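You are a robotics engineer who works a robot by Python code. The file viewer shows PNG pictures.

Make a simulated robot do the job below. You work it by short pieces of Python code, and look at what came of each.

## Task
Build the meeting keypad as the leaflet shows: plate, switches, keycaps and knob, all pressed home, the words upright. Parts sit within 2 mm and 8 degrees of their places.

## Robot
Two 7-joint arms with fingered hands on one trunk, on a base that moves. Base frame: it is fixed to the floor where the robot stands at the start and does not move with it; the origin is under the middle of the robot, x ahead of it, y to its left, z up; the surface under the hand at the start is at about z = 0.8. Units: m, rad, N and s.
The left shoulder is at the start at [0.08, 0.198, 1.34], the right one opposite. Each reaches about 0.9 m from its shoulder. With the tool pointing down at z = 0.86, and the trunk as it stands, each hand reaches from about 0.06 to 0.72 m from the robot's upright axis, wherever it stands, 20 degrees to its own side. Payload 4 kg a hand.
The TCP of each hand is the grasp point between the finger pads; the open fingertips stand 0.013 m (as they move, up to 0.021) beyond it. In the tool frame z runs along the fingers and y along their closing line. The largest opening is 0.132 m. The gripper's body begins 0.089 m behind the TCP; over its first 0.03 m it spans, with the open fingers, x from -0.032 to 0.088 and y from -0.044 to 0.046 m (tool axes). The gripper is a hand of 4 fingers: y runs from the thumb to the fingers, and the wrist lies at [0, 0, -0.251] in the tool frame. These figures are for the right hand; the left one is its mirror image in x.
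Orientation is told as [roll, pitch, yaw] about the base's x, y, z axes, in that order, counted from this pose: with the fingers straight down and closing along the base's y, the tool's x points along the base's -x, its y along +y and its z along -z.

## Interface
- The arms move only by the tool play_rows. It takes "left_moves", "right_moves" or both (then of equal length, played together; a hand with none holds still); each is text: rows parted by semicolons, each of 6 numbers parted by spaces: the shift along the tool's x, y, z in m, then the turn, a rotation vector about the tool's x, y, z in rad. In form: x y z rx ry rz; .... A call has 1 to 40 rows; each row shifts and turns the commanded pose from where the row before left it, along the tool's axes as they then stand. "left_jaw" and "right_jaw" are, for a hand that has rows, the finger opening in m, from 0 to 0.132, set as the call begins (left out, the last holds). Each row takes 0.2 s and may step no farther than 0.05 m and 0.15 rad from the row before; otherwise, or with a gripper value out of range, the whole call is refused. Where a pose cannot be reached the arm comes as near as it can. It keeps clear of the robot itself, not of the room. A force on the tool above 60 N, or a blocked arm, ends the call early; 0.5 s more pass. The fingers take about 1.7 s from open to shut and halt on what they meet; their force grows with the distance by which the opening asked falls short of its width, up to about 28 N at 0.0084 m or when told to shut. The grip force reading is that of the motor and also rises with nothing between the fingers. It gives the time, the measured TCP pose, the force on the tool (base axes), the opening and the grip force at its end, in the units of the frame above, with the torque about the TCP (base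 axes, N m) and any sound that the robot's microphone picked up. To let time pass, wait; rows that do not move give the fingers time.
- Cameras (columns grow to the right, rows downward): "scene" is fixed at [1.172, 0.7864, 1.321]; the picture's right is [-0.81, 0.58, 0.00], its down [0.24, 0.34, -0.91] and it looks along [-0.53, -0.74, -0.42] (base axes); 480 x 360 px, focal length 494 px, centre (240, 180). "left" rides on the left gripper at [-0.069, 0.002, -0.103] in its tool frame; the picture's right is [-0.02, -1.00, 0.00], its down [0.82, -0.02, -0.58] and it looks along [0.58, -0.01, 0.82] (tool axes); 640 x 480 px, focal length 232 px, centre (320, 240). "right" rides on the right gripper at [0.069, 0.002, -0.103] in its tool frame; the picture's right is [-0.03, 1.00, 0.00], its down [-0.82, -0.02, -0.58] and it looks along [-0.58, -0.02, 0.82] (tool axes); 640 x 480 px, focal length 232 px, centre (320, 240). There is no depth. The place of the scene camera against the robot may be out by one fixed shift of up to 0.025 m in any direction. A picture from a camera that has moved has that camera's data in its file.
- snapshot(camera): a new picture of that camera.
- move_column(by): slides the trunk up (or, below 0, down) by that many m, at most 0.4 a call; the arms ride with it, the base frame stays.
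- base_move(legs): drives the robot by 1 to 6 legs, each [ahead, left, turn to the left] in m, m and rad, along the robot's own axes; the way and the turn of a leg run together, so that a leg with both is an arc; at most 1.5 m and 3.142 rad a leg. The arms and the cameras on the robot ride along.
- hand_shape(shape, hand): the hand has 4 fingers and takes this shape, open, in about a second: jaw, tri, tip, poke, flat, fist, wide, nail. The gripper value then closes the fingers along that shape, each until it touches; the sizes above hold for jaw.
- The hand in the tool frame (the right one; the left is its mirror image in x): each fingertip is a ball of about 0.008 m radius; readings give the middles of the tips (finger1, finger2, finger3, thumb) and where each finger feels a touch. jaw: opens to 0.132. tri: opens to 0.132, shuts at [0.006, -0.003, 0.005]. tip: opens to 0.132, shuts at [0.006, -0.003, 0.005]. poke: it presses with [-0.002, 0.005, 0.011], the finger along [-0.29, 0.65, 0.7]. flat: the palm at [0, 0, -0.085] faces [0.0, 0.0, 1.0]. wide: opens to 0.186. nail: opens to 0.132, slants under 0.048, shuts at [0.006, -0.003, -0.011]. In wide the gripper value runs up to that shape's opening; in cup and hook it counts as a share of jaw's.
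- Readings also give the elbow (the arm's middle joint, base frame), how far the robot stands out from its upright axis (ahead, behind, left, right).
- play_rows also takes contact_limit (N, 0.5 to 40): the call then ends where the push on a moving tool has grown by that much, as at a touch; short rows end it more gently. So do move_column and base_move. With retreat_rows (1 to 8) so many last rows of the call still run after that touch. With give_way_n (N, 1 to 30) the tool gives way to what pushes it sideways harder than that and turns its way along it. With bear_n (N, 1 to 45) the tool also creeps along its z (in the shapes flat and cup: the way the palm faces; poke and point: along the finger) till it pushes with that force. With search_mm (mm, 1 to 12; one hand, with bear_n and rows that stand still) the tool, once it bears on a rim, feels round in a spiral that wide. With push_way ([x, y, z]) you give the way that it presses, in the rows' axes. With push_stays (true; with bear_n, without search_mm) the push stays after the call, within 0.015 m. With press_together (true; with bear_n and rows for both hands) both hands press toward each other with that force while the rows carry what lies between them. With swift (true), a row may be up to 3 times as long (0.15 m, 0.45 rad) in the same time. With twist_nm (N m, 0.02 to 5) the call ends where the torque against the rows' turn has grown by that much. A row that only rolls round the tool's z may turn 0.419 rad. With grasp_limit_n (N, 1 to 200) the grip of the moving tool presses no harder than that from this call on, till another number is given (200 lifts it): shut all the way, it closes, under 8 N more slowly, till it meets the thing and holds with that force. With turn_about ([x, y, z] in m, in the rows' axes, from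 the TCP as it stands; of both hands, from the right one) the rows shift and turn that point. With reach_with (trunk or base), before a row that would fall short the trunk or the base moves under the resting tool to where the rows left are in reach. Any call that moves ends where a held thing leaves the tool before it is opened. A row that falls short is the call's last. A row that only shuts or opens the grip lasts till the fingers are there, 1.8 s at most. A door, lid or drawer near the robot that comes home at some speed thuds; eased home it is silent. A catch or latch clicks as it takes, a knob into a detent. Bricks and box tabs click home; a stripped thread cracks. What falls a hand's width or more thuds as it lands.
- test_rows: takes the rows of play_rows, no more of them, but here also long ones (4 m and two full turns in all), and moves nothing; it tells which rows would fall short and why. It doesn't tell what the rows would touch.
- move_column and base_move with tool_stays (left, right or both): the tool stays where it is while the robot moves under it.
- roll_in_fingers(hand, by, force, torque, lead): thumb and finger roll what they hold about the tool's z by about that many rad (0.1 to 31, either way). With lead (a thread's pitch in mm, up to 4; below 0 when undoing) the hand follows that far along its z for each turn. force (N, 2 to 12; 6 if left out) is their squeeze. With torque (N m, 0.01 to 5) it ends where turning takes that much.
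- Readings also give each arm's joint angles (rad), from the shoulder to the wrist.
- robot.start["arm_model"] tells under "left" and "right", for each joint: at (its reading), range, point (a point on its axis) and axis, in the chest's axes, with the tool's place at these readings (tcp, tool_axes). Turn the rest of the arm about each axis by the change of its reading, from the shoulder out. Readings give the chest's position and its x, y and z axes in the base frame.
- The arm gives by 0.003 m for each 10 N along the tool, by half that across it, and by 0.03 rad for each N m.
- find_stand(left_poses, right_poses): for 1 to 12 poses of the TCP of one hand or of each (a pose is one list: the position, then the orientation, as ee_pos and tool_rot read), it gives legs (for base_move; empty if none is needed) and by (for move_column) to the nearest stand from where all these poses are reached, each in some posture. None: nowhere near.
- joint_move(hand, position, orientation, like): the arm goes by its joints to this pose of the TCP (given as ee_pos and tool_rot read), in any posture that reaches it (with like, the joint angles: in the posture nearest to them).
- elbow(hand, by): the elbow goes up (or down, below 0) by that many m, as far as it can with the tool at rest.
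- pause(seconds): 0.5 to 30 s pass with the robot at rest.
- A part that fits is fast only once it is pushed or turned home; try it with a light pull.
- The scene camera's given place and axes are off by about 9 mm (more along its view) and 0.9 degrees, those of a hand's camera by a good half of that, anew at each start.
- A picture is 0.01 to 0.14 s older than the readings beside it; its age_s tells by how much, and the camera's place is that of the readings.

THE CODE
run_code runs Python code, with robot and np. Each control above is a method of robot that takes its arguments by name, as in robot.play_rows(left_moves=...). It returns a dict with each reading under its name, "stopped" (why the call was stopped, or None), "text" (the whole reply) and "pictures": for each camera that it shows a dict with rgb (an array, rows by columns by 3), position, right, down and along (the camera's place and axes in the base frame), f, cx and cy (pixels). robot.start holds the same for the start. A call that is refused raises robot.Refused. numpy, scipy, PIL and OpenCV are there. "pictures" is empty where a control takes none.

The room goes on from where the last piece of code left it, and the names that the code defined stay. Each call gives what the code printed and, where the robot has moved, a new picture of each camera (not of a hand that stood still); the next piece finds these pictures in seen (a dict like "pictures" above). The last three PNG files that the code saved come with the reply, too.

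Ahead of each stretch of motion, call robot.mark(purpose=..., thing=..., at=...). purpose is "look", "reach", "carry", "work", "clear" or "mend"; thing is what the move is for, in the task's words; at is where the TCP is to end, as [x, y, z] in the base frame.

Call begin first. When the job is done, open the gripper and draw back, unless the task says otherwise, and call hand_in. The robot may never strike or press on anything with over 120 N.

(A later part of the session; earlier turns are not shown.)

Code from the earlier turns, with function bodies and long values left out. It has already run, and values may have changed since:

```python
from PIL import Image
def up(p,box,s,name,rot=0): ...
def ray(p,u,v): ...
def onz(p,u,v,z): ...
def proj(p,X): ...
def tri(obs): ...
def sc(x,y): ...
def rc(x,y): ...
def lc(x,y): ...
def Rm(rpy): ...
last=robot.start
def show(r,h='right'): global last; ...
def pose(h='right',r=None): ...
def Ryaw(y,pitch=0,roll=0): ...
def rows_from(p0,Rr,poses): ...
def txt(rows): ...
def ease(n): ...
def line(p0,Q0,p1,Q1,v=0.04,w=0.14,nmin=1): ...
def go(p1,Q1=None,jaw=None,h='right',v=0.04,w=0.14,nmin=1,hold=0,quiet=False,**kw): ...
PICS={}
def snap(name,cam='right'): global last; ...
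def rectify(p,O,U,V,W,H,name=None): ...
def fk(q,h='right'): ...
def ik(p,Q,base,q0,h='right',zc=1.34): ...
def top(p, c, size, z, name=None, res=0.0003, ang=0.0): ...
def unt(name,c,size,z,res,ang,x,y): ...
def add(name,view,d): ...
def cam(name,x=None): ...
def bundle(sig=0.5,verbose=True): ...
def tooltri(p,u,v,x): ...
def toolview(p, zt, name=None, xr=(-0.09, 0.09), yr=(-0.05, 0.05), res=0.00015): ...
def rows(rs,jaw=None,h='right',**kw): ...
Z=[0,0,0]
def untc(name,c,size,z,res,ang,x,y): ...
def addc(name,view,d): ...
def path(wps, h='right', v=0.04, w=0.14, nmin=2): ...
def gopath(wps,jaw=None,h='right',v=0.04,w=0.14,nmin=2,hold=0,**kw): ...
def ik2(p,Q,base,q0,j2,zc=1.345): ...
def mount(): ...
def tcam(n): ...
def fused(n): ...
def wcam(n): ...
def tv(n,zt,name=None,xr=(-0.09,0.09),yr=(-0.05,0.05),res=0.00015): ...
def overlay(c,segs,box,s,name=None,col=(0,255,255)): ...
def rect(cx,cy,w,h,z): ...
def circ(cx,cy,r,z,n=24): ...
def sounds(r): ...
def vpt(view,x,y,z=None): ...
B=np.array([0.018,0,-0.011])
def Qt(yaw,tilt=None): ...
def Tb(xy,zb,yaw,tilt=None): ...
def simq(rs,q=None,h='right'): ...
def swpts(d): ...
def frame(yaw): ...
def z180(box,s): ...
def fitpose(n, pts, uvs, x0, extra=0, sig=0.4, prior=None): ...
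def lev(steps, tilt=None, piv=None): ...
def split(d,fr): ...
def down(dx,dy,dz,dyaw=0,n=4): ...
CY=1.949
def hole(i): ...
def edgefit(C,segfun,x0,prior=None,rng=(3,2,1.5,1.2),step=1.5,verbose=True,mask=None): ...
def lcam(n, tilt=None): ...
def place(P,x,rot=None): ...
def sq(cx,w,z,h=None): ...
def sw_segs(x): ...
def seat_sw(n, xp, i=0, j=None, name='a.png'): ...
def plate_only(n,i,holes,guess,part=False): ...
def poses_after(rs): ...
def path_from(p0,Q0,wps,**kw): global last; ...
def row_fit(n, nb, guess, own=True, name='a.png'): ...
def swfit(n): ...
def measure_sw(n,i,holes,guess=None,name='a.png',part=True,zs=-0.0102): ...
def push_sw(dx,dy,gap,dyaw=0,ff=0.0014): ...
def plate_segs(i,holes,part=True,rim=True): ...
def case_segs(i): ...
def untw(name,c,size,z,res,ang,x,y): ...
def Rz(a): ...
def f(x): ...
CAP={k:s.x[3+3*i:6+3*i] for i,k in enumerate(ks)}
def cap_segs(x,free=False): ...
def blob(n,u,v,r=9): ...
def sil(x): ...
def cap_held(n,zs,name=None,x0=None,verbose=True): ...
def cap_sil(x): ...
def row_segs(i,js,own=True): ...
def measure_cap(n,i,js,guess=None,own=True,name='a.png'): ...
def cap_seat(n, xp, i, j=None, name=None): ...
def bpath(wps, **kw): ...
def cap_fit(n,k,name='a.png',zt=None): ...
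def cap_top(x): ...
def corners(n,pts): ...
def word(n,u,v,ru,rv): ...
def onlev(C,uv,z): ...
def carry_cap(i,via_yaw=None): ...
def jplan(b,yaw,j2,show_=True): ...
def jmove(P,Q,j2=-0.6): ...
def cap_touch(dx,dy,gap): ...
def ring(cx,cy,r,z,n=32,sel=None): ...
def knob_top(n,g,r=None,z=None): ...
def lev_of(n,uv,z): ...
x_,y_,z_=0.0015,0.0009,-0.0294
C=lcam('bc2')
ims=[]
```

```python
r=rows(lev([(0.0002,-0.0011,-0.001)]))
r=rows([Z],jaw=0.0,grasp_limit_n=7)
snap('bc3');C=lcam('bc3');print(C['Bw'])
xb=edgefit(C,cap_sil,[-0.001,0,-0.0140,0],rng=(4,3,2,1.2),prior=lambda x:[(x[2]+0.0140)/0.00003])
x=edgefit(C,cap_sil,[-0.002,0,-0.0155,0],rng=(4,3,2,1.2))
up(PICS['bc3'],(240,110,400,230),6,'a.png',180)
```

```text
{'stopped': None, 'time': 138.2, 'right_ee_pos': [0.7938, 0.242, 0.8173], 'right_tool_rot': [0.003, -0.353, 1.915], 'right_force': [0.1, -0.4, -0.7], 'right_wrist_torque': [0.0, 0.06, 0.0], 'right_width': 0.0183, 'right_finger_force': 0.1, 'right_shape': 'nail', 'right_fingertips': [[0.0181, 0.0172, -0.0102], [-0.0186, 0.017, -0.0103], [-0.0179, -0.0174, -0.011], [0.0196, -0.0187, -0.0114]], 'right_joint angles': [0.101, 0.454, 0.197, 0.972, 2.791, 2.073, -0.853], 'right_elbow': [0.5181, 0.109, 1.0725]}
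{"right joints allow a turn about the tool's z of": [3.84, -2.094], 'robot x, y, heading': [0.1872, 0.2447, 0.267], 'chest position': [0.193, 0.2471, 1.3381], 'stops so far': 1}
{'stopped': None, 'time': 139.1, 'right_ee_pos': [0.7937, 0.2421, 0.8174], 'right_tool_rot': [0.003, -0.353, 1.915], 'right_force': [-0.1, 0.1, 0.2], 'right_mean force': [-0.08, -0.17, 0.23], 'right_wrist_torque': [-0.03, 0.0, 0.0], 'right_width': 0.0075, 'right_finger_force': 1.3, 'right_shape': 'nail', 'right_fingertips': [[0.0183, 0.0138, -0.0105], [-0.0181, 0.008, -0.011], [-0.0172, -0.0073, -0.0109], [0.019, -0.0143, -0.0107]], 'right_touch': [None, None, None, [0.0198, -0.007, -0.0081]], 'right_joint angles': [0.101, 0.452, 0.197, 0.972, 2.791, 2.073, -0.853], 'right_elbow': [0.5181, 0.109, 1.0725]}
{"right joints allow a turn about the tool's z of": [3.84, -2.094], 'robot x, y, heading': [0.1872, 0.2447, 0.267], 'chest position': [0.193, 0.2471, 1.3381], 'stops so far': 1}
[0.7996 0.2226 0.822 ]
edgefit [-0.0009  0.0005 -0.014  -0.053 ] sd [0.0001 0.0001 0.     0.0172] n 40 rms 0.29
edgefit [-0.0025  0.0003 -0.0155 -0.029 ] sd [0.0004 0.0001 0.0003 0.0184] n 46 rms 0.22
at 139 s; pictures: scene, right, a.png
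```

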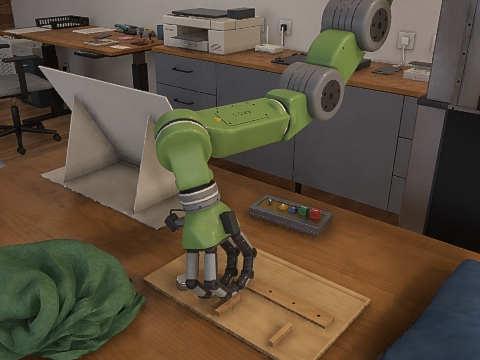

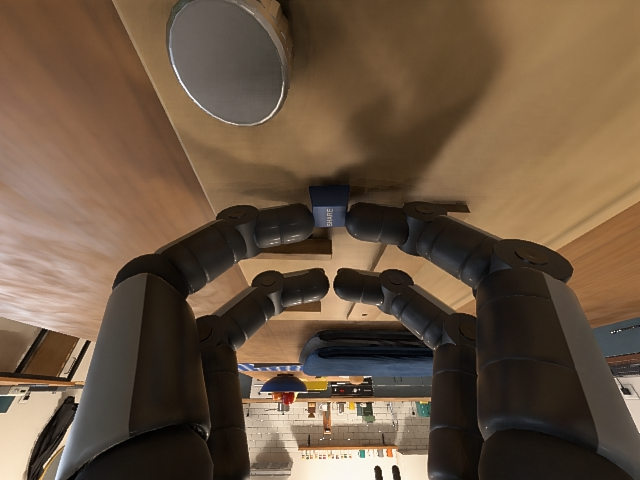

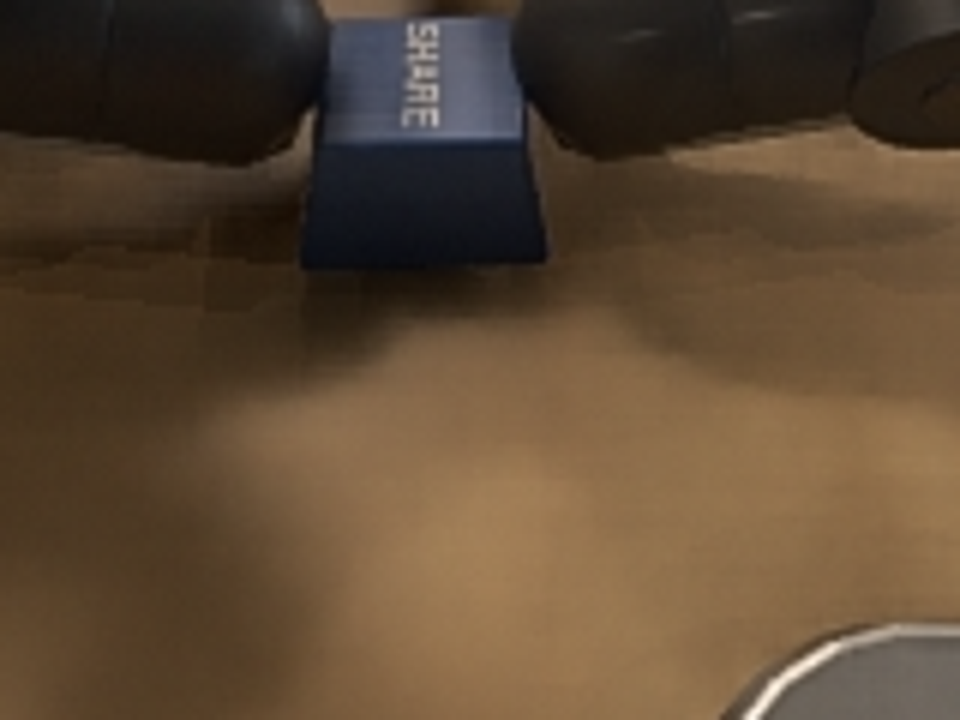

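```python
r=rows([Z,Z])
snap('bc3');C=lcam('bc3');print(C['Bw'])
x=edgefit(C,cap_sil,[-0.002,0,-0.0155,0],rng=(4,3,2,1.2))
print(PICS['gc3']['tips'],PICS['gc4']['tips'])
up(PICS['bc3'],(240,110,400,230),6,'a.png',180)
```

```text
{'stopped': None, 'time': 140.0, 'right_ee_pos': [0.7938, 0.2421, 0.8177], 'right_tool_rot': [0.003, -0.353, 1.915], 'right_force': [0.6, -0.6, 0.7], 'right_mean force': [0.01, 0.02, 0.32], 'right_wrist_torque': [0.02, 0.01, 0.0], 'right_width': 0.0053, 'right_finger_force': 6.8, 'right_shape': 'nail', 'right_fingertips': [[0.018, 0.0123, -0.011], [-0.0174, 0.007, -0.012], [-0.0175, -0.0045, -0.0125], [0.0185, -0.0126, -0.0112]], 'right_touch': [[0.0218, 0.0081, -0.0042], None, None, [0.0214, -0.0087, -0.0045]], 'right_joint angles': [0.101, 0.452, 0.197, 0.972, 2.789, 2.075, -0.853], 'right_elbow': [0.5181, 0.109, 1.0725]}
{"right joints allow a turn about the tool's z of": [3.84, -2.094], 'robot x, y, heading': [0.1872, 0.2447, 0.267], 'chest position': [0.193, 0.2471, 1.3381], 'stops so far': 1}
[0.7997 0.2226 0.8223]
edgefit [-0.0024  0.0001 -0.0157 -0.0057] sd [0.0004 0.0001 0.0003 0.018 ] n 48 rms 0.24
[[ 0.0173  0.0136 -0.0099]
 [-0.0177  0.0059 -0.0122]
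 [-0.0181 -0.0066 -0.0121]
 [ 0.0196 -0.013  -0.0109]] [[ 0.0173  0.0136 -0.0099]
 [-0.0177  0.0059 -0.0122]
 [-0.0181 -0.0066 -0.0121]
 [ 0.0196 -0.013  -0.0109]]
at 140 s; pictures: scene, a.png
```

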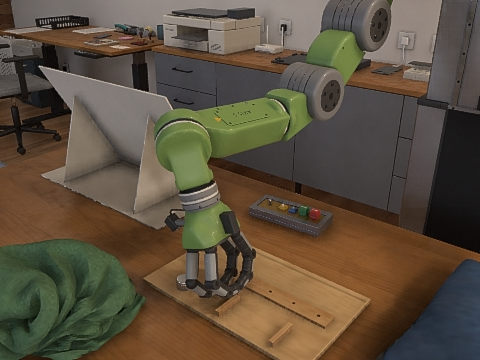

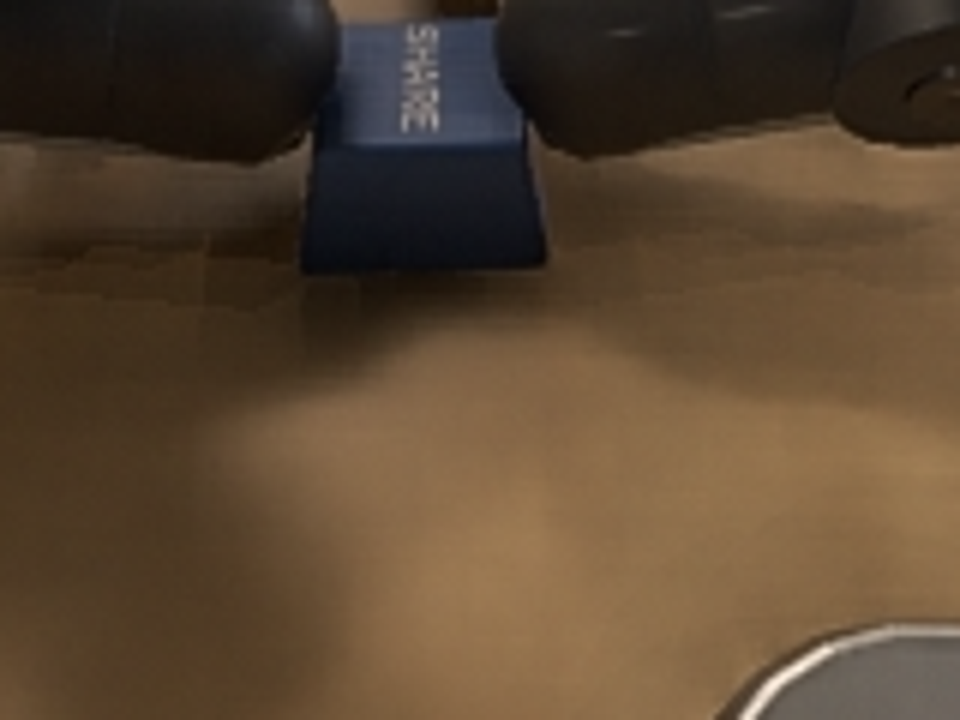

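```python
C=lcam('bc3');zt=0.808-C['Bw'][2]
HELD=edgefit(C,cap_sil,[-0.001,0,zt,0],rng=(4,3,2,1.2),prior=lambda x:[(x[2]-zt)/0.00003])
robot.mark(purpose='carry',thing='blue keycap',at=[float(v) for v in Tb(hole(2),0.842,CY)[0]])
r=rows(lev([(0,0,.003),(0,0,.006),(0,0,.009)]))
snap('bc4');C=lcam('bc4');x0=HELD[0]
HELD=edgefit(C,cap_sil,HELD,rng=(4,3,2,1.2),prior=lambda x:[(x[0]-x0)/0.00003])
up(PICS['bc4'],(240,110,400,230),6,'a.png',180)
rs,qs=carry_cap(2)
```

```text
edgefit [-0.0009  0.0003 -0.0143 -0.0342] sd [0.0001 0.0001 0.     0.0186] n 47 rms 0.35
{'stopped': None, 'time': 141.0, 'right_ee_pos': [0.7941, 0.2427, 0.8364], 'right_tool_rot': [0.002, -0.353, 1.915], 'right_force': [-0.1, -0.2, -1.5], 'right_wrist_torque': [-0.01, 0.03, -0.02], 'right_width': 0.0046, 'right_finger_force': 7.2, 'right_shape': 'nail', 'right_fingertips': [[0.018, 0.0123, -0.011], [-0.0174, 0.007, -0.012], [-0.0175, -0.0045, -0.0125], [0.0185, -0.0126, -0.0112]], 'right_touch': [[0.0231, 0.008, -0.004], None, None, [0.0213, -0.0071, -0.0035]], 'right_joint angles': [0.101, 0.429, 0.241, 1.009, 2.747, 2.154, -0.88], 'right_elbow': [0.5186, 0.1075, 1.075]}
{"right joints allow a turn about the tool's z of": [3.84, -2.094], 'robot x, y, heading': [0.1872, 0.2447, 0.267], 'chest position': [0.1921, 0.2479, 1.3376], 'stops so far': 1}
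edgefit [-0.0009  0.0004 -0.0144 -0.0337] sd [0.     0.0001 0.0001 0.0136] n 43 rms 0.31
11 [ 0.11 -0.66  0.28  1.07  2.34  2.22 -1.52] [ 0.42  0.37  0.74  1.8   2.71  2.71 -0.91] [ 0.42 -0.66  0.69  1.8   2.38  2.64 -1.52]
at 141 s; pictures: scene, right, a.png
```

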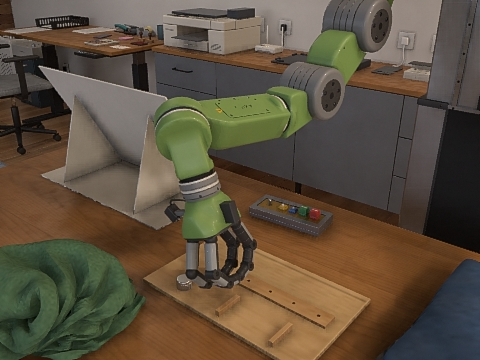

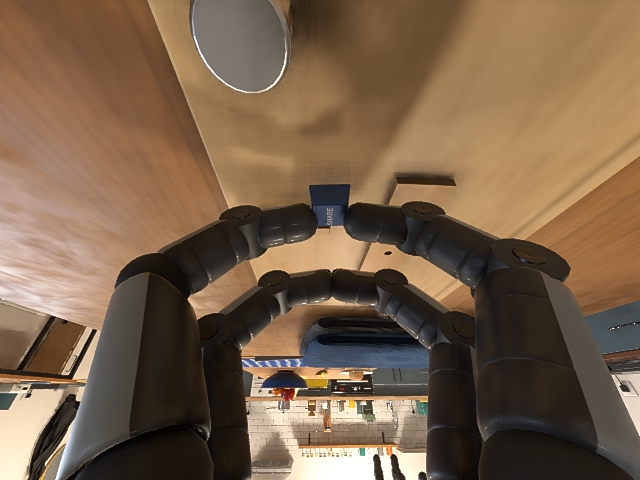

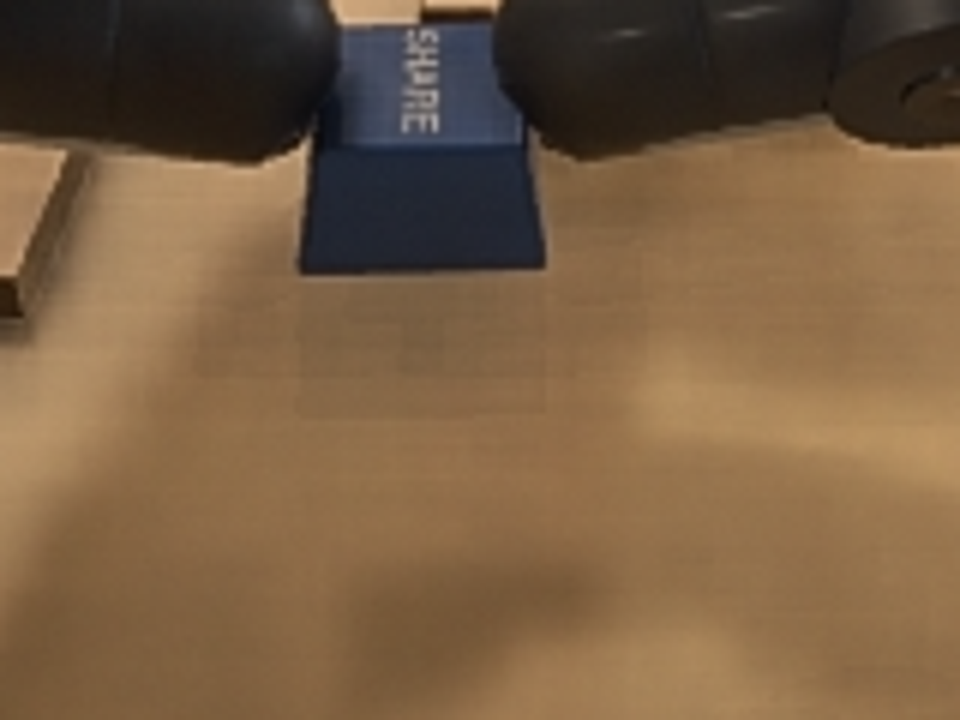

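```python
r=rows(rs)
xp,xc=measure_cap('bc5',2,[3])
```

```text
{'stopped': None, 'time': 143.7, 'right_ee_pos': [0.5284, 0.1202, 0.8448], 'right_tool_rot': [0.002, -0.349, 1.942], 'right_force': [0.2, -0.1, -0.1], 'right_wrist_torque': [0.02, -0.01, -0.03], 'right_width': 0.0045, 'right_finger_force': 7.5, 'right_shape': 'nail', 'right_fingertips': [[0.018, 0.0123, -0.011], [-0.0174, 0.007, -0.012], [-0.0175, -0.0045, -0.0125], [0.0185, -0.0126, -0.0112]], 'right_touch': [[0.0231, 0.0086, -0.0041], None, None, [0.0222, -0.008, -0.0039]], 'right_joint angles': [0.417, -0.66, 0.698, 1.789, 2.381, 2.632, -1.506], 'right_elbow': [0.2615, 0.0851, 1.0386]}
{"right joints allow a turn about the tool's z of": [4.538, -0.873], 'robot x, y, heading': [0.1872, 0.2447, 0.267], 'chest position': [0.19, 0.247, 1.3385], 'stops so far': 1}
guess [-0.0007 -0.0007 -0.0284]
edgefit [ 0.0004 -0.0012 -0.0284 -0.0029] sd [0.     0.     0.     0.0009] n 295 rms 0.29
edgefit [-0.0009  0.     -0.0153  0.0128] sd [0.     0.0001 0.0001 0.0127] n 36 rms 0.21
stem top - cap bottom [ 0.0013 -0.0012 -0.0032] world yaw 0.015693326698465 hole world [0.5367 0.1011 0.8208]
at 144 s; pictures: scene, right, a.png
```

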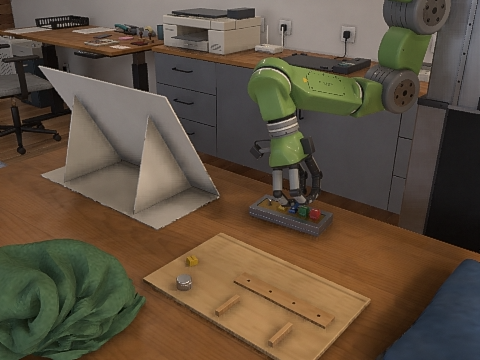

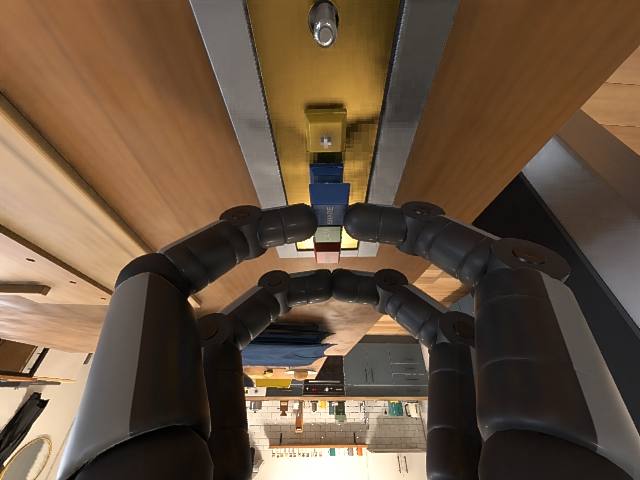

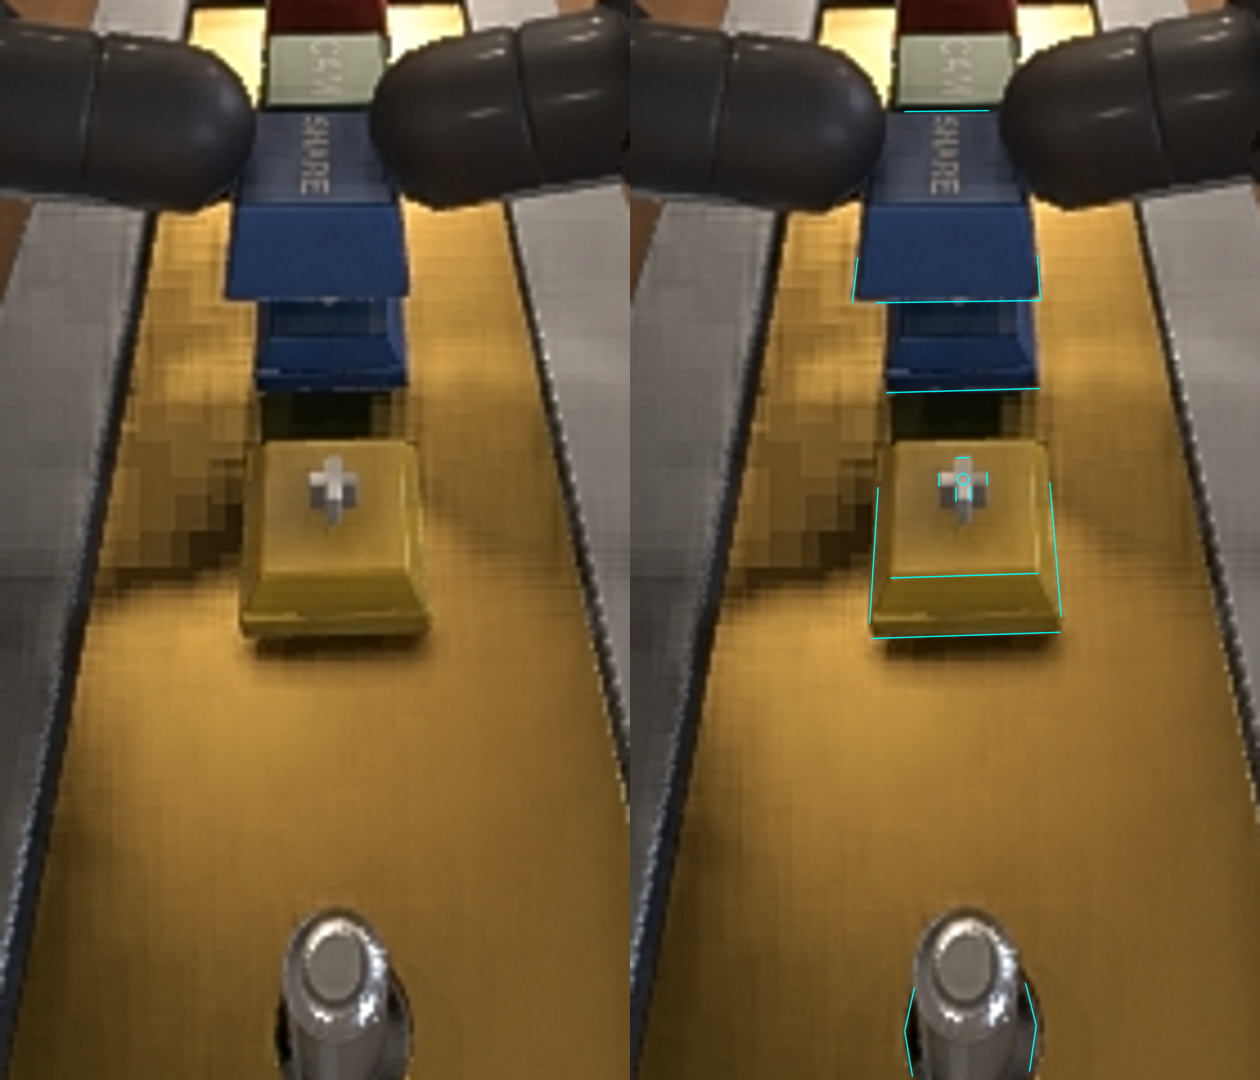

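```python
HELD=np.r_[xc[:3],0.0]
r=cap_touch(0.0013,-0.0012,0.0032)
xp,xc=measure_cap('bc6',2,[3],own=False)
```

```text
{'stopped': None, 'time': 144.7, 'right_ee_pos': [0.5288, 0.1203, 0.8423], 'right_tool_rot': [0.004, -0.349, 1.942], 'right_force': [-0.1, 0.0, 0.1], 'right_wrist_torque': [0.03, 0.02, 0.02], 'right_width': 0.0045, 'right_finger_force': 7.5, 'right_shape': 'nail', 'right_fingertips': [[0.018, 0.0123, -0.011], [-0.0174, 0.007, -0.012], [-0.0175, -0.0045, -0.0125], [0.0185, -0.0126, -0.0112]], 'right_touch': [[0.0224, 0.0082, -0.0042], None, None, [0.0216, -0.0071, -0.0041]], 'right_joint angles': [0.419, -0.649, 0.686, 1.784, 2.388, 2.62, -1.499], 'right_elbow': [0.2582, 0.0869, 1.0361]}
{"right joints allow a turn about the tool's z of": [4.538, -1.047], 'robot x, y, heading': [0.1872, 0.2447, 0.267], 'chest position': [0.1902, 0.247, 1.3385], 'stops so far': 1}
guess [-0.0007 -0.0006 -0.0255]
edgefit [-0.0014 -0.0005 -0.0254 -0.0054] sd [0.    0.    0.    0.001] n 280 rms 0.3
edgefit [-0.0009  0.0003 -0.0154 -0.0192] sd [0.     0.0001 0.0001 0.0135] n 48 rms 0.26
stem top - cap bottom [-0.0005 -0.0007  0.0001] world yaw -0.01373586898080401 hole world [0.5355 0.1025 0.821 ]
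at 145 s; pictures: scene, right, a.png
```

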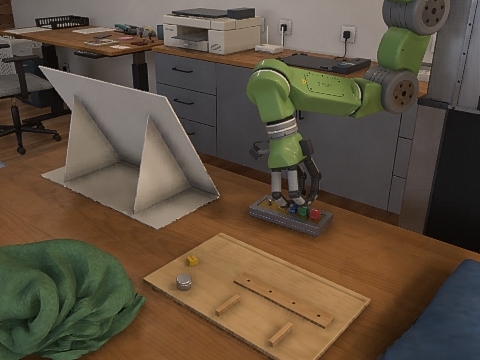

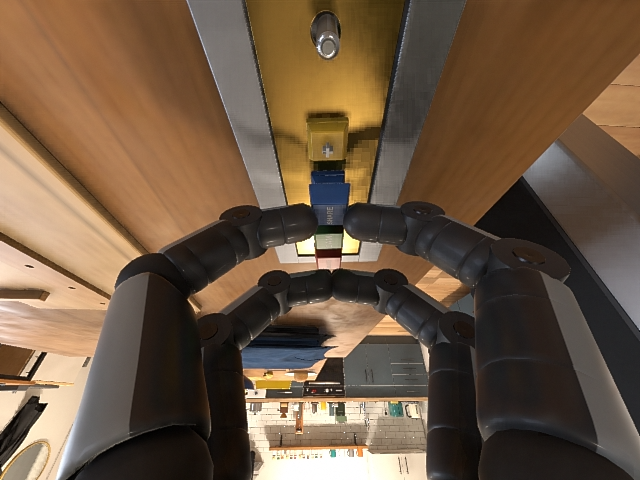

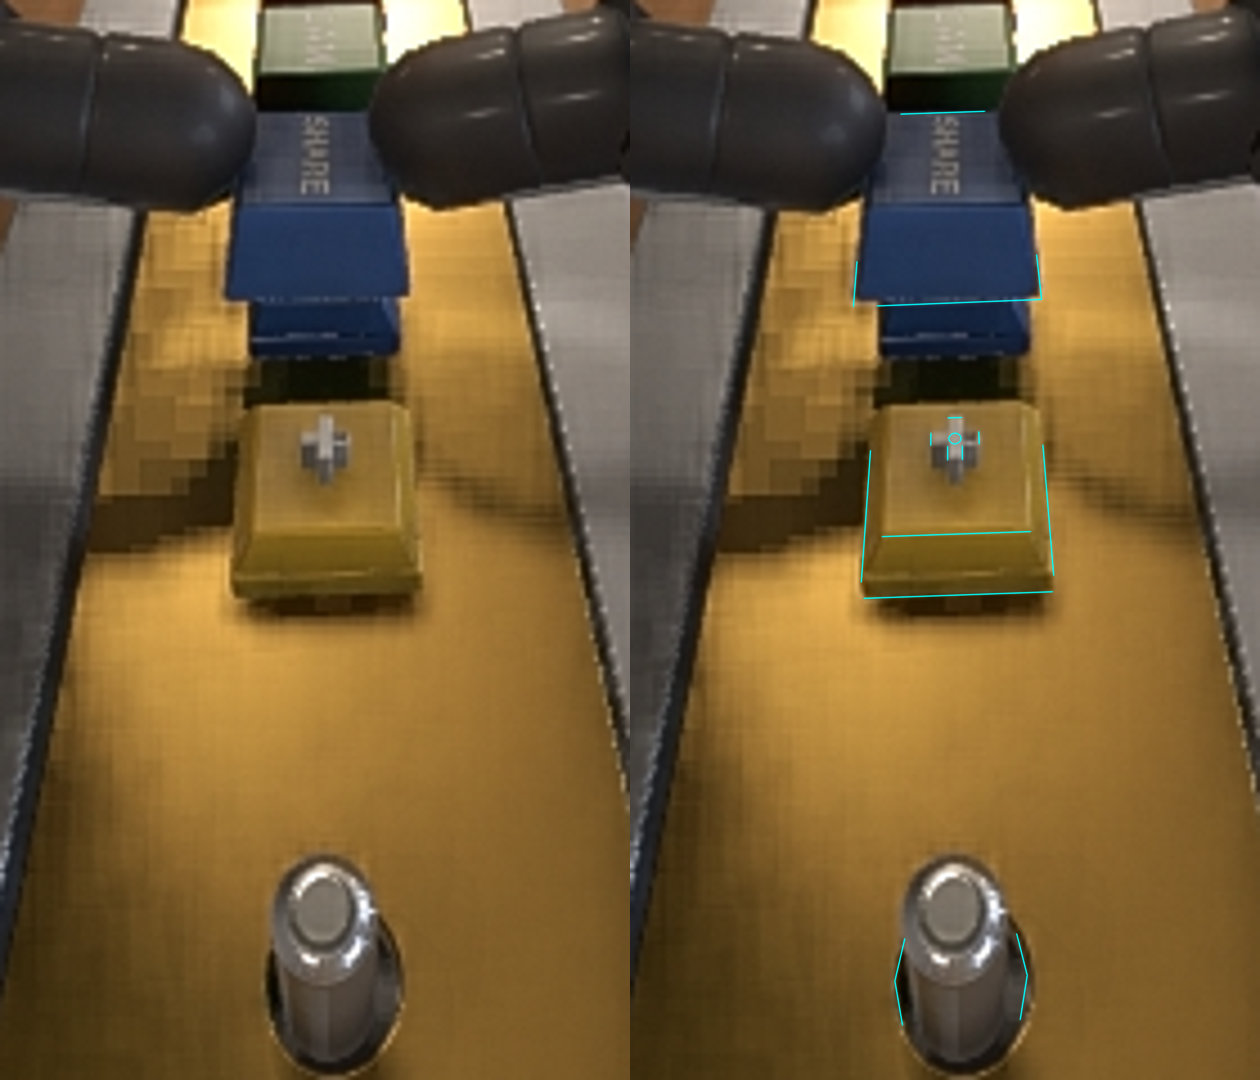

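```python
robot.mark(purpose='work',thing='blue keycap',at=[0.529,0.120,0.837])
r=rows(lev([(-0.0004,-0.0006,-0.0002)]+[(0,0,-0.0012)]*11),contact_limit=16)
xp,xc=measure_cap('bc7',2,[3],own=False);cap_seat('bc7',xp,2)
```

```text
{'stopped': "stopped in row 12 (right hand): the force on the tool changed by as much as was asked; the commanded pose now lies on the row's line, as far along as the tool got", 'time': 147.7, 'right_ee_pos': [0.5289, 0.1215, 0.8364], 'right_tool_rot': [0.005, -0.346, 1.941], 'right_force': [-2.0, 0.5, 3.6], 'right_wrist_torque': [-0.12, 0.02, -0.02], 'right_width': 0.0055, 'right_finger_force': 6.3, 'right_shape': 'nail', 'right_fingertips': [[0.0179, 0.0137, -0.0113], [-0.0174, 0.007, -0.012], [-0.0175, -0.0045, -0.0125], [0.0185, -0.0126, -0.0112]], 'right_touch': [[0.0231, 0.0077, -0.0033], None, None, [0.0219, -0.0075, -0.0049]], 'right_joint angles': [0.41, -0.635, 0.66, 1.787, 2.41, 2.59, -1.47], 'right_elbow': [0.2573, 0.0847, 1.034]}
{"right joints allow a turn about the tool's z of": [4.538, -1.222], 'robot x, y, heading': [0.1872, 0.2447, 0.267], 'chest position': [0.1898, 0.2469, 1.3384], 'heard': 'snap', 'stops so far': 1, 'stopped in row 12 (right hand)': "the force on the tool changed by as much as was asked; the commanded pose now lies on the row's line, as far along as the tool got"}
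guess [-0.001  -0.0001 -0.0196]
edgefit [-0.002   0.0004 -0.0203 -0.003 ] sd [0.     0.     0.     0.0011] n 271 rms 0.31
edgefit [-0.0009  0.0007 -0.0138 -0.0193] sd [0.     0.0001 0.0001 0.014 ] n 46 rms 0.24
stem top - cap bottom [-0.0011 -0.0003  0.0034] world yaw -0.01632988270708134 hole world [0.5351 0.1027 0.8201]
cap 2 underside over plate [0.0055 0.0003]
at 148 s; pictures: scene, right, a.png
```

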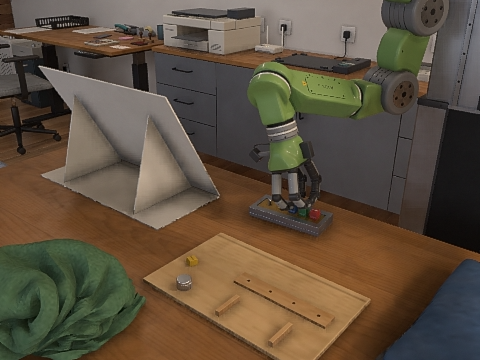

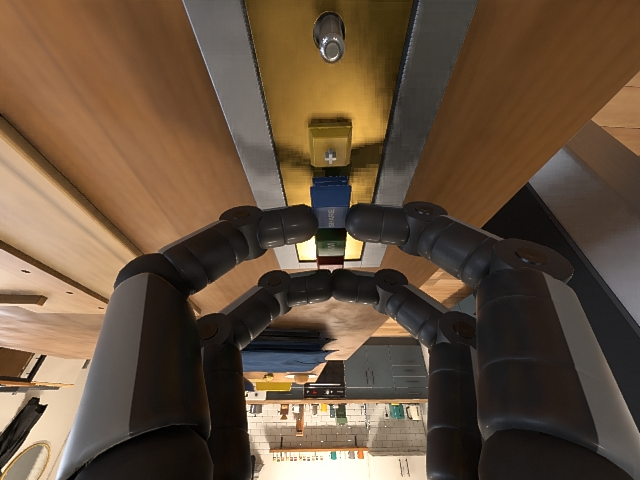

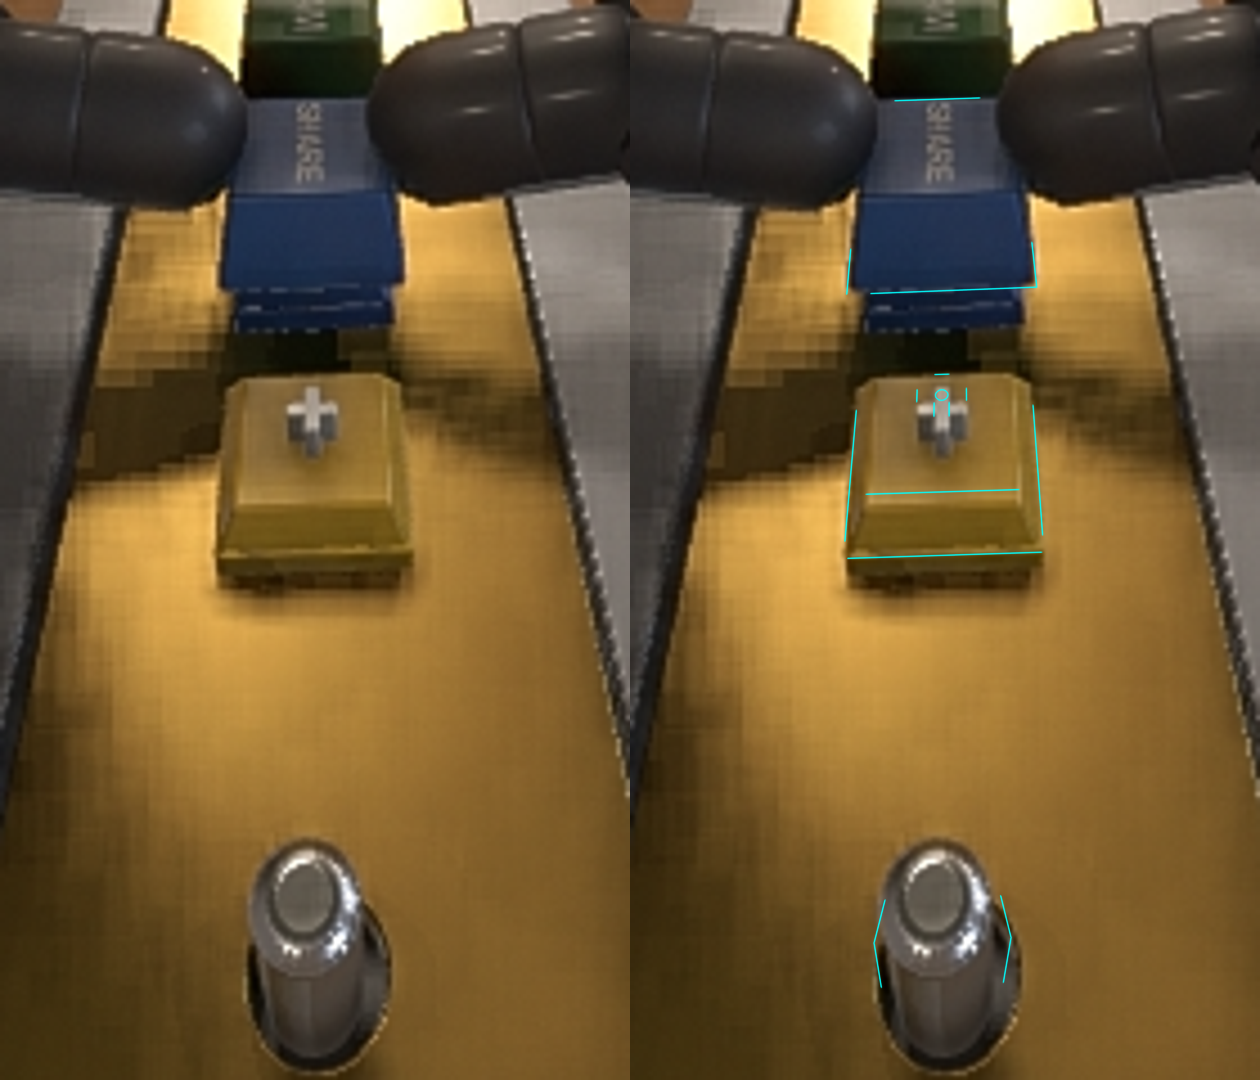

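```python
xp,xc=measure_cap('bc7',2,[3],own=False,guess=np.array([-0.0002,0.0004,-0.0203]));cap_seat('bc7',xp,2)
```

```text
guess [-0.0002  0.0004 -0.0203]
edgefit [-0.0007  0.0004 -0.0203 -0.0053] sd [0.    0.    0.    0.001] n 294 rms 0.35
edgefit [-0.0009  0.0007 -0.0138 -0.0193] sd [0.     0.0001 0.0001 0.014 ] n 46 rms 0.24
stem top - cap bottom [ 0.0002 -0.0003  0.0034] world yaw -0.013971683706693688 hole world [0.5355 0.1014 0.8201]
cap 2 underside over plate [0.0068 0.0002]
at 148 s; pictures: a.png
```

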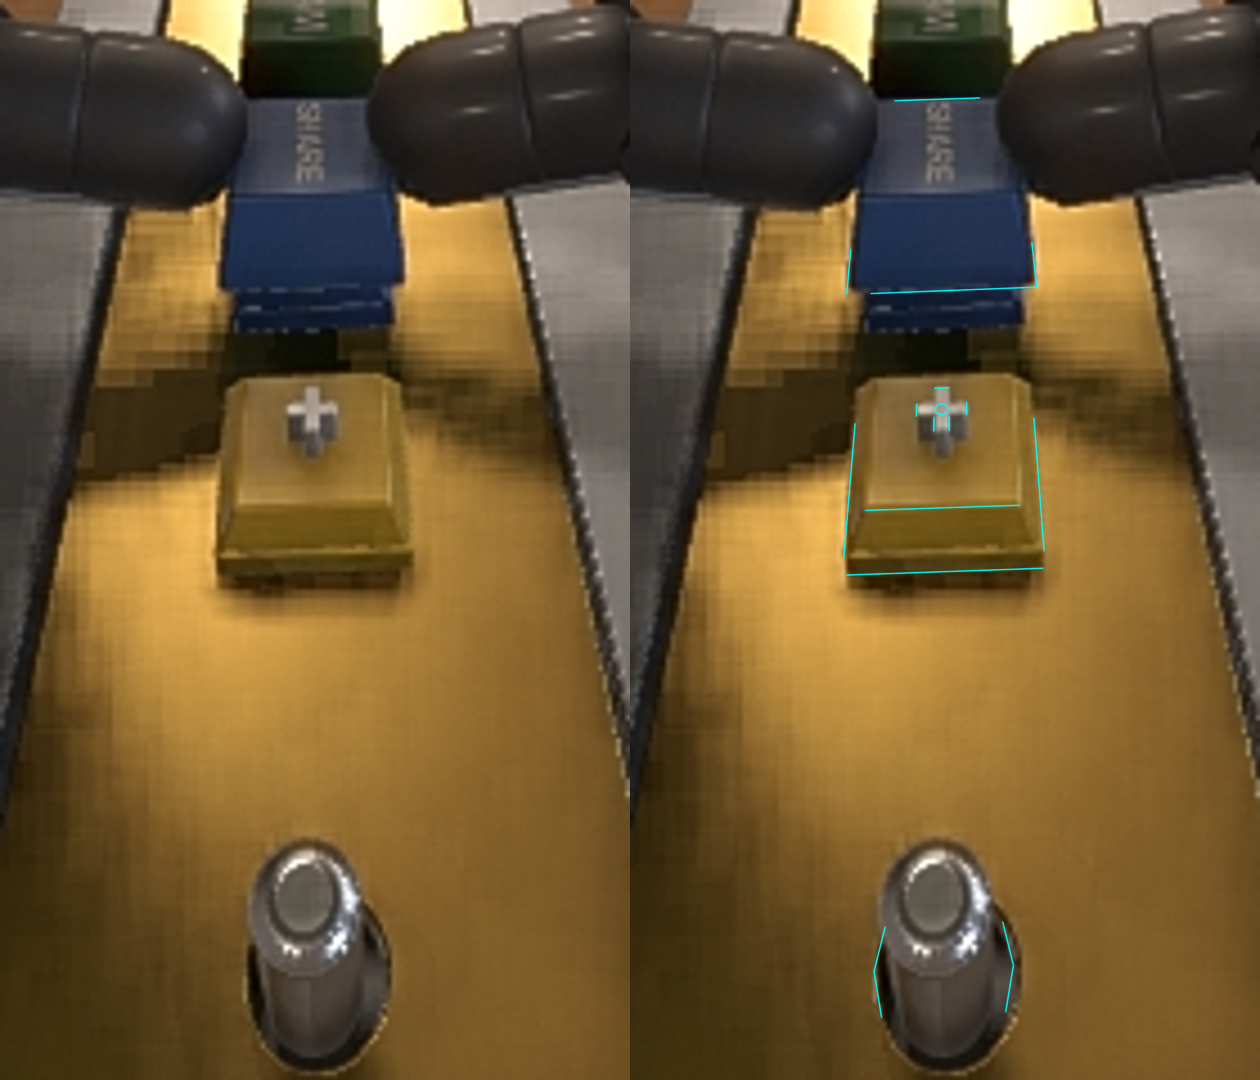

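```python
robot.mark(purpose='clear',thing='blue keycap',at=[0.529,0.1215,0.853])
r=rows(lev([(0,0,.001),(0,0,.006),(0,0,.010)]),jaw=0.022)
xp,xc=measure_cap('bc8',2,[3],own=False);cap_seat('bc8',xp,2)
p0,Q0=pose();b0=p0+Q0@B;print(b0)
tg=np.r_[CAP['yellow'][:2],0.838]
rs=bpath([(b0+[0.035,0.003,0.006],CY-0.06),(tg+[-0.03,0,0.016],1.473+0.04),(tg,1.473)]);qs=simq(rs)
print(len(rs),np.round(qs.min(0),2),np.round(qs.max(0),2),np.round(qs[-1],2))
```

```text
{'stopped': None, 'time': 150.7, 'right_ee_pos': [0.5271, 0.1207, 0.8521], 'right_tool_rot': [0.004, -0.345, 1.94], 'right_force': [0.7, 0.4, -0.2], 'right_wrist_torque': [0.03, -0.01, -0.03], 'right_width': 0.0219, 'right_finger_force': 0.1, 'right_shape': 'nail', 'right_fingertips': [[0.0177, 0.0199, -0.0106], [-0.0179, 0.0191, -0.011], [-0.0179, -0.0181, -0.0107], [0.0186, -0.0188, -0.0106]], 'right_joint angles': [0.412, -0.675, 0.731, 1.787, 2.349, 2.665, -1.524], 'right_elbow': [0.2597, 0.0896, 1.042]}
{"right joints allow a turn about the tool's z of": [4.538, -0.524], 'robot x, y, heading': [0.1872, 0.2447, 0.267], 'chest position': [0.1901, 0.2471, 1.3385], 'stops so far': 1}
guess [-0.0001 -0.0014 -0.035 ]
edgefit [-0.0005 -0.0008 -0.0356 -0.0076] sd [0.     0.     0.     0.0011] n 267 rms 0.33
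edgefit [-0.0009  0.0004 -0.016   0.0019] sd [0.     0.0001 0.0001 0.0115] n 38 rms 0.25
stem top - cap bottom [ 0.0004 -0.0012 -0.0096] world yaw 0.009524351937466431 hole world [0.5353 0.102  0.8202]
cap 2 underside over plate [0.007  0.0002]
[0.5346 0.1014 0.8564]
10 [ 0.3  -0.63  0.27  1.21  2.35  2.13 -1.5 ] [ 0.4   0.27  0.73  1.76  2.76  2.68 -0.61] [ 0.3   0.27  0.27  1.21  2.76  2.13 -0.61]
at 151 s; pictures: scene, right, a.png
```

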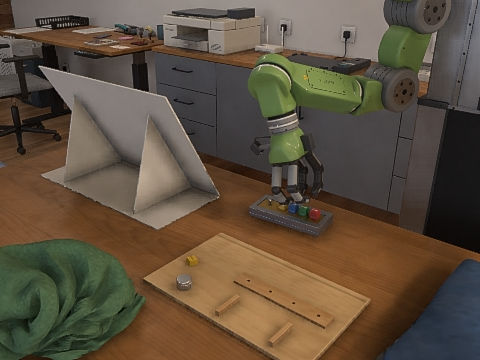

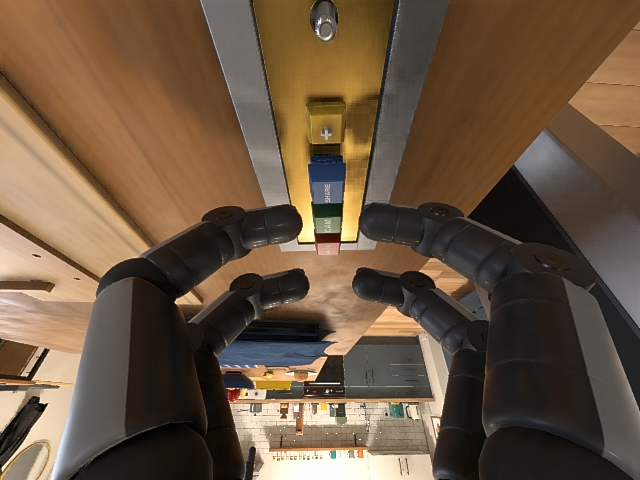

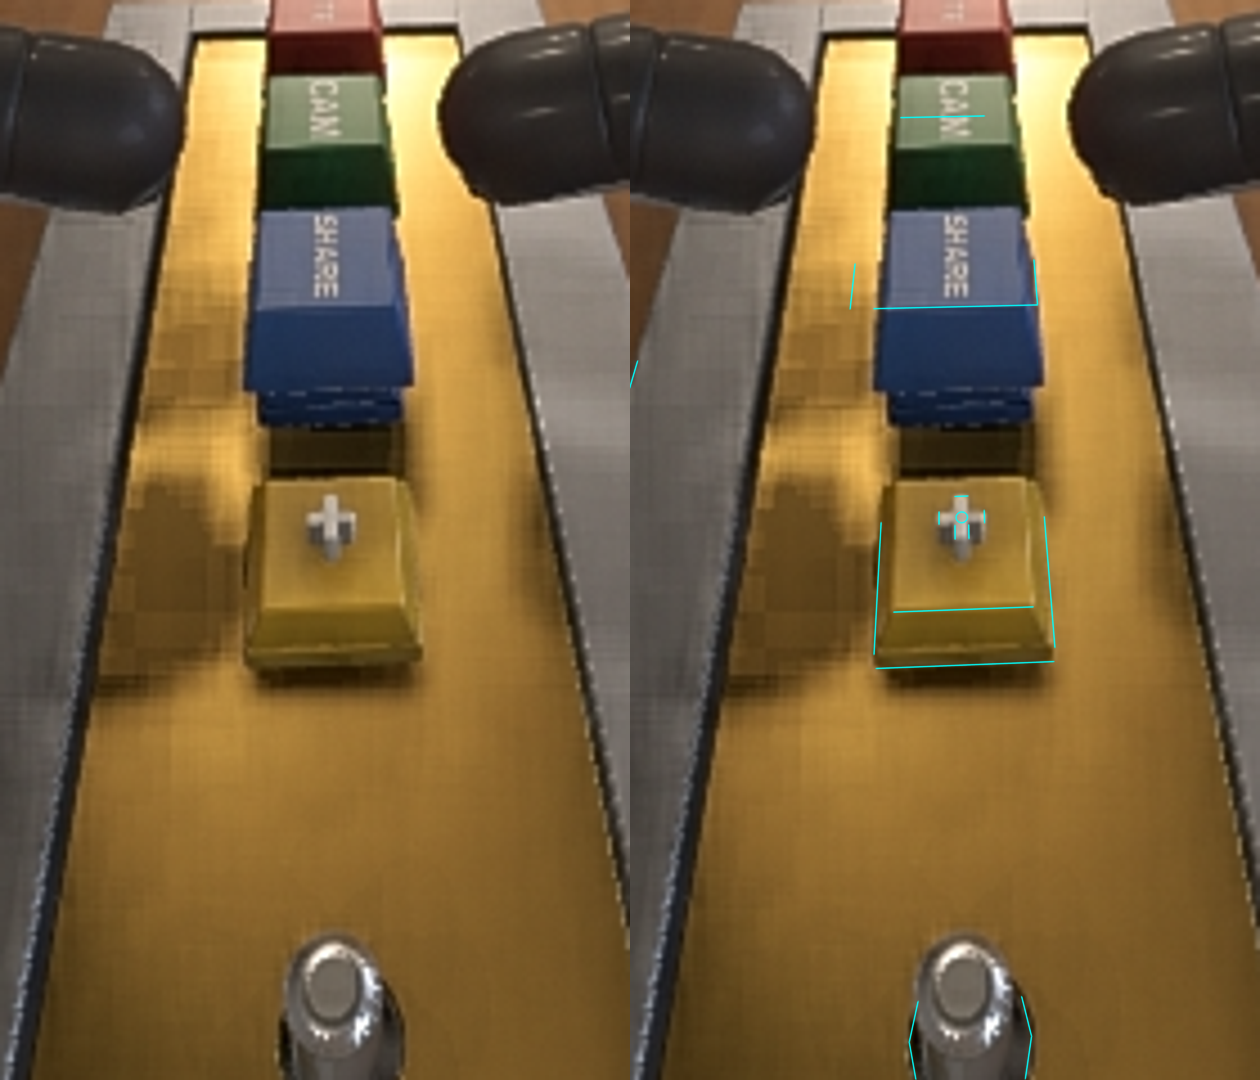

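```python
def arm_world(q):
    p,Q,pts=fk(q);A=np.array(last['chest axes']).T;c=np.array(last['chest position'])
    return [A@v+c for v in pts]+[A@p+c],A@Q
def segd(a,b,c,d):
    s=np.linspace(0,1,40)[:,None];P=a+(b-a)*s;Qq=c+(d-c)*s
    return np.linalg.norm(P[:,None]-Qq[None],axis=2).min()
L0,L1=np.array([0.609,-0.074,0.8]),np.array([0.755,-0.03,1.075])
def clear_leaf(qs):
    out=[]
    for q in qs:
        w,Q=arm_world(q);camp=w[-1]+Q@np.array([0.069,0,-0.103])
        out.append([segd(w[3],w[5],L0,L1),segd(w[5],w[-1],L0,L1),segd(camp,camp,L0,L1)])
    return np.round(np.min(out,0),3)
w,Q=arm_world(np.array(last['right_joint angles']));print(np.round(w,3),last['right_ee_pos'],last['right_elbow'])
print(clear_leaf(qs));print(np.round(arm_world(qs[-1])[0],3))
```

```text
[[0.316 0.075 1.439]
 [0.316 0.076 1.339]
 [0.213 0.091 1.207]
 [0.258 0.085 1.042]
 [0.36  0.069 1.033]
 [0.558 0.04  1.09 ]
 [0.549 0.062 1.024]
 [0.527 0.119 0.853]] [0.5271, 0.1207, 0.8521] [0.2597, 0.0896, 1.042]
[0.089 0.089 0.087]
[[0.316 0.075 1.439]
 [0.316 0.076 1.339]
 [0.361 0.074 1.177]
 [0.479 0.07  1.052]
 [0.582 0.067 1.034]
 [0.786 0.06  1.072]
 [0.788 0.083 1.006]
 [0.795 0.145 0.835]]
at 151 s; pictures: none, as the robot has not moved
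```

```python
robot.mark(purpose='reach',thing='yellow keycap',at=[float(v) for v in Tb(CAP['yellow'][:2],0.8215,1.473)[0]])
r=rows(rs)
x=cap_fit('yc1','yellow');print(lcam('yc1')['Bw'])
```

```text
{'stopped': None, 'time': 153.2, 'right_ee_pos': [0.7983, 0.1477, 0.8346], 'right_tool_rot': [0.006, -0.359, 1.478], 'right_force': [-1.0, 0.4, 1.5], 'right_wrist_torque': [-0.02, -0.03, -0.02], 'right_width': 0.0219, 'right_finger_force': 0.0, 'right_shape': 'nail', 'right_fingertips': [[0.0182, 0.0195, -0.0111], [-0.0179, 0.0191, -0.011], [-0.0179, -0.0181, -0.0107], [0.0186, -0.0188, -0.0106]], 'right_joint angles': [0.302, 0.276, 0.281, 1.194, 2.768, 2.133, -0.62], 'right_elbow': [0.482, 0.0703, 1.0526]}
{"right joints allow a turn about the tool's z of": [3.491, -2.269], 'robot x, y, heading': [0.1872, 0.2447, 0.267], 'chest position': [0.192, 0.2472, 1.3374], 'stops so far': 1}
guess [ 0.0014  0.0026 -0.0315]
edgefit [ 0.0001  0.0029 -0.0315  0.0296] sd [0.     0.0001 0.     0.0107] n 63 rms 0.31
cap world [0.7928 0.1275 0.808 ]
[0.7958 0.1272 0.8395]
at 153 s; pictures: scene, right, a.png
```

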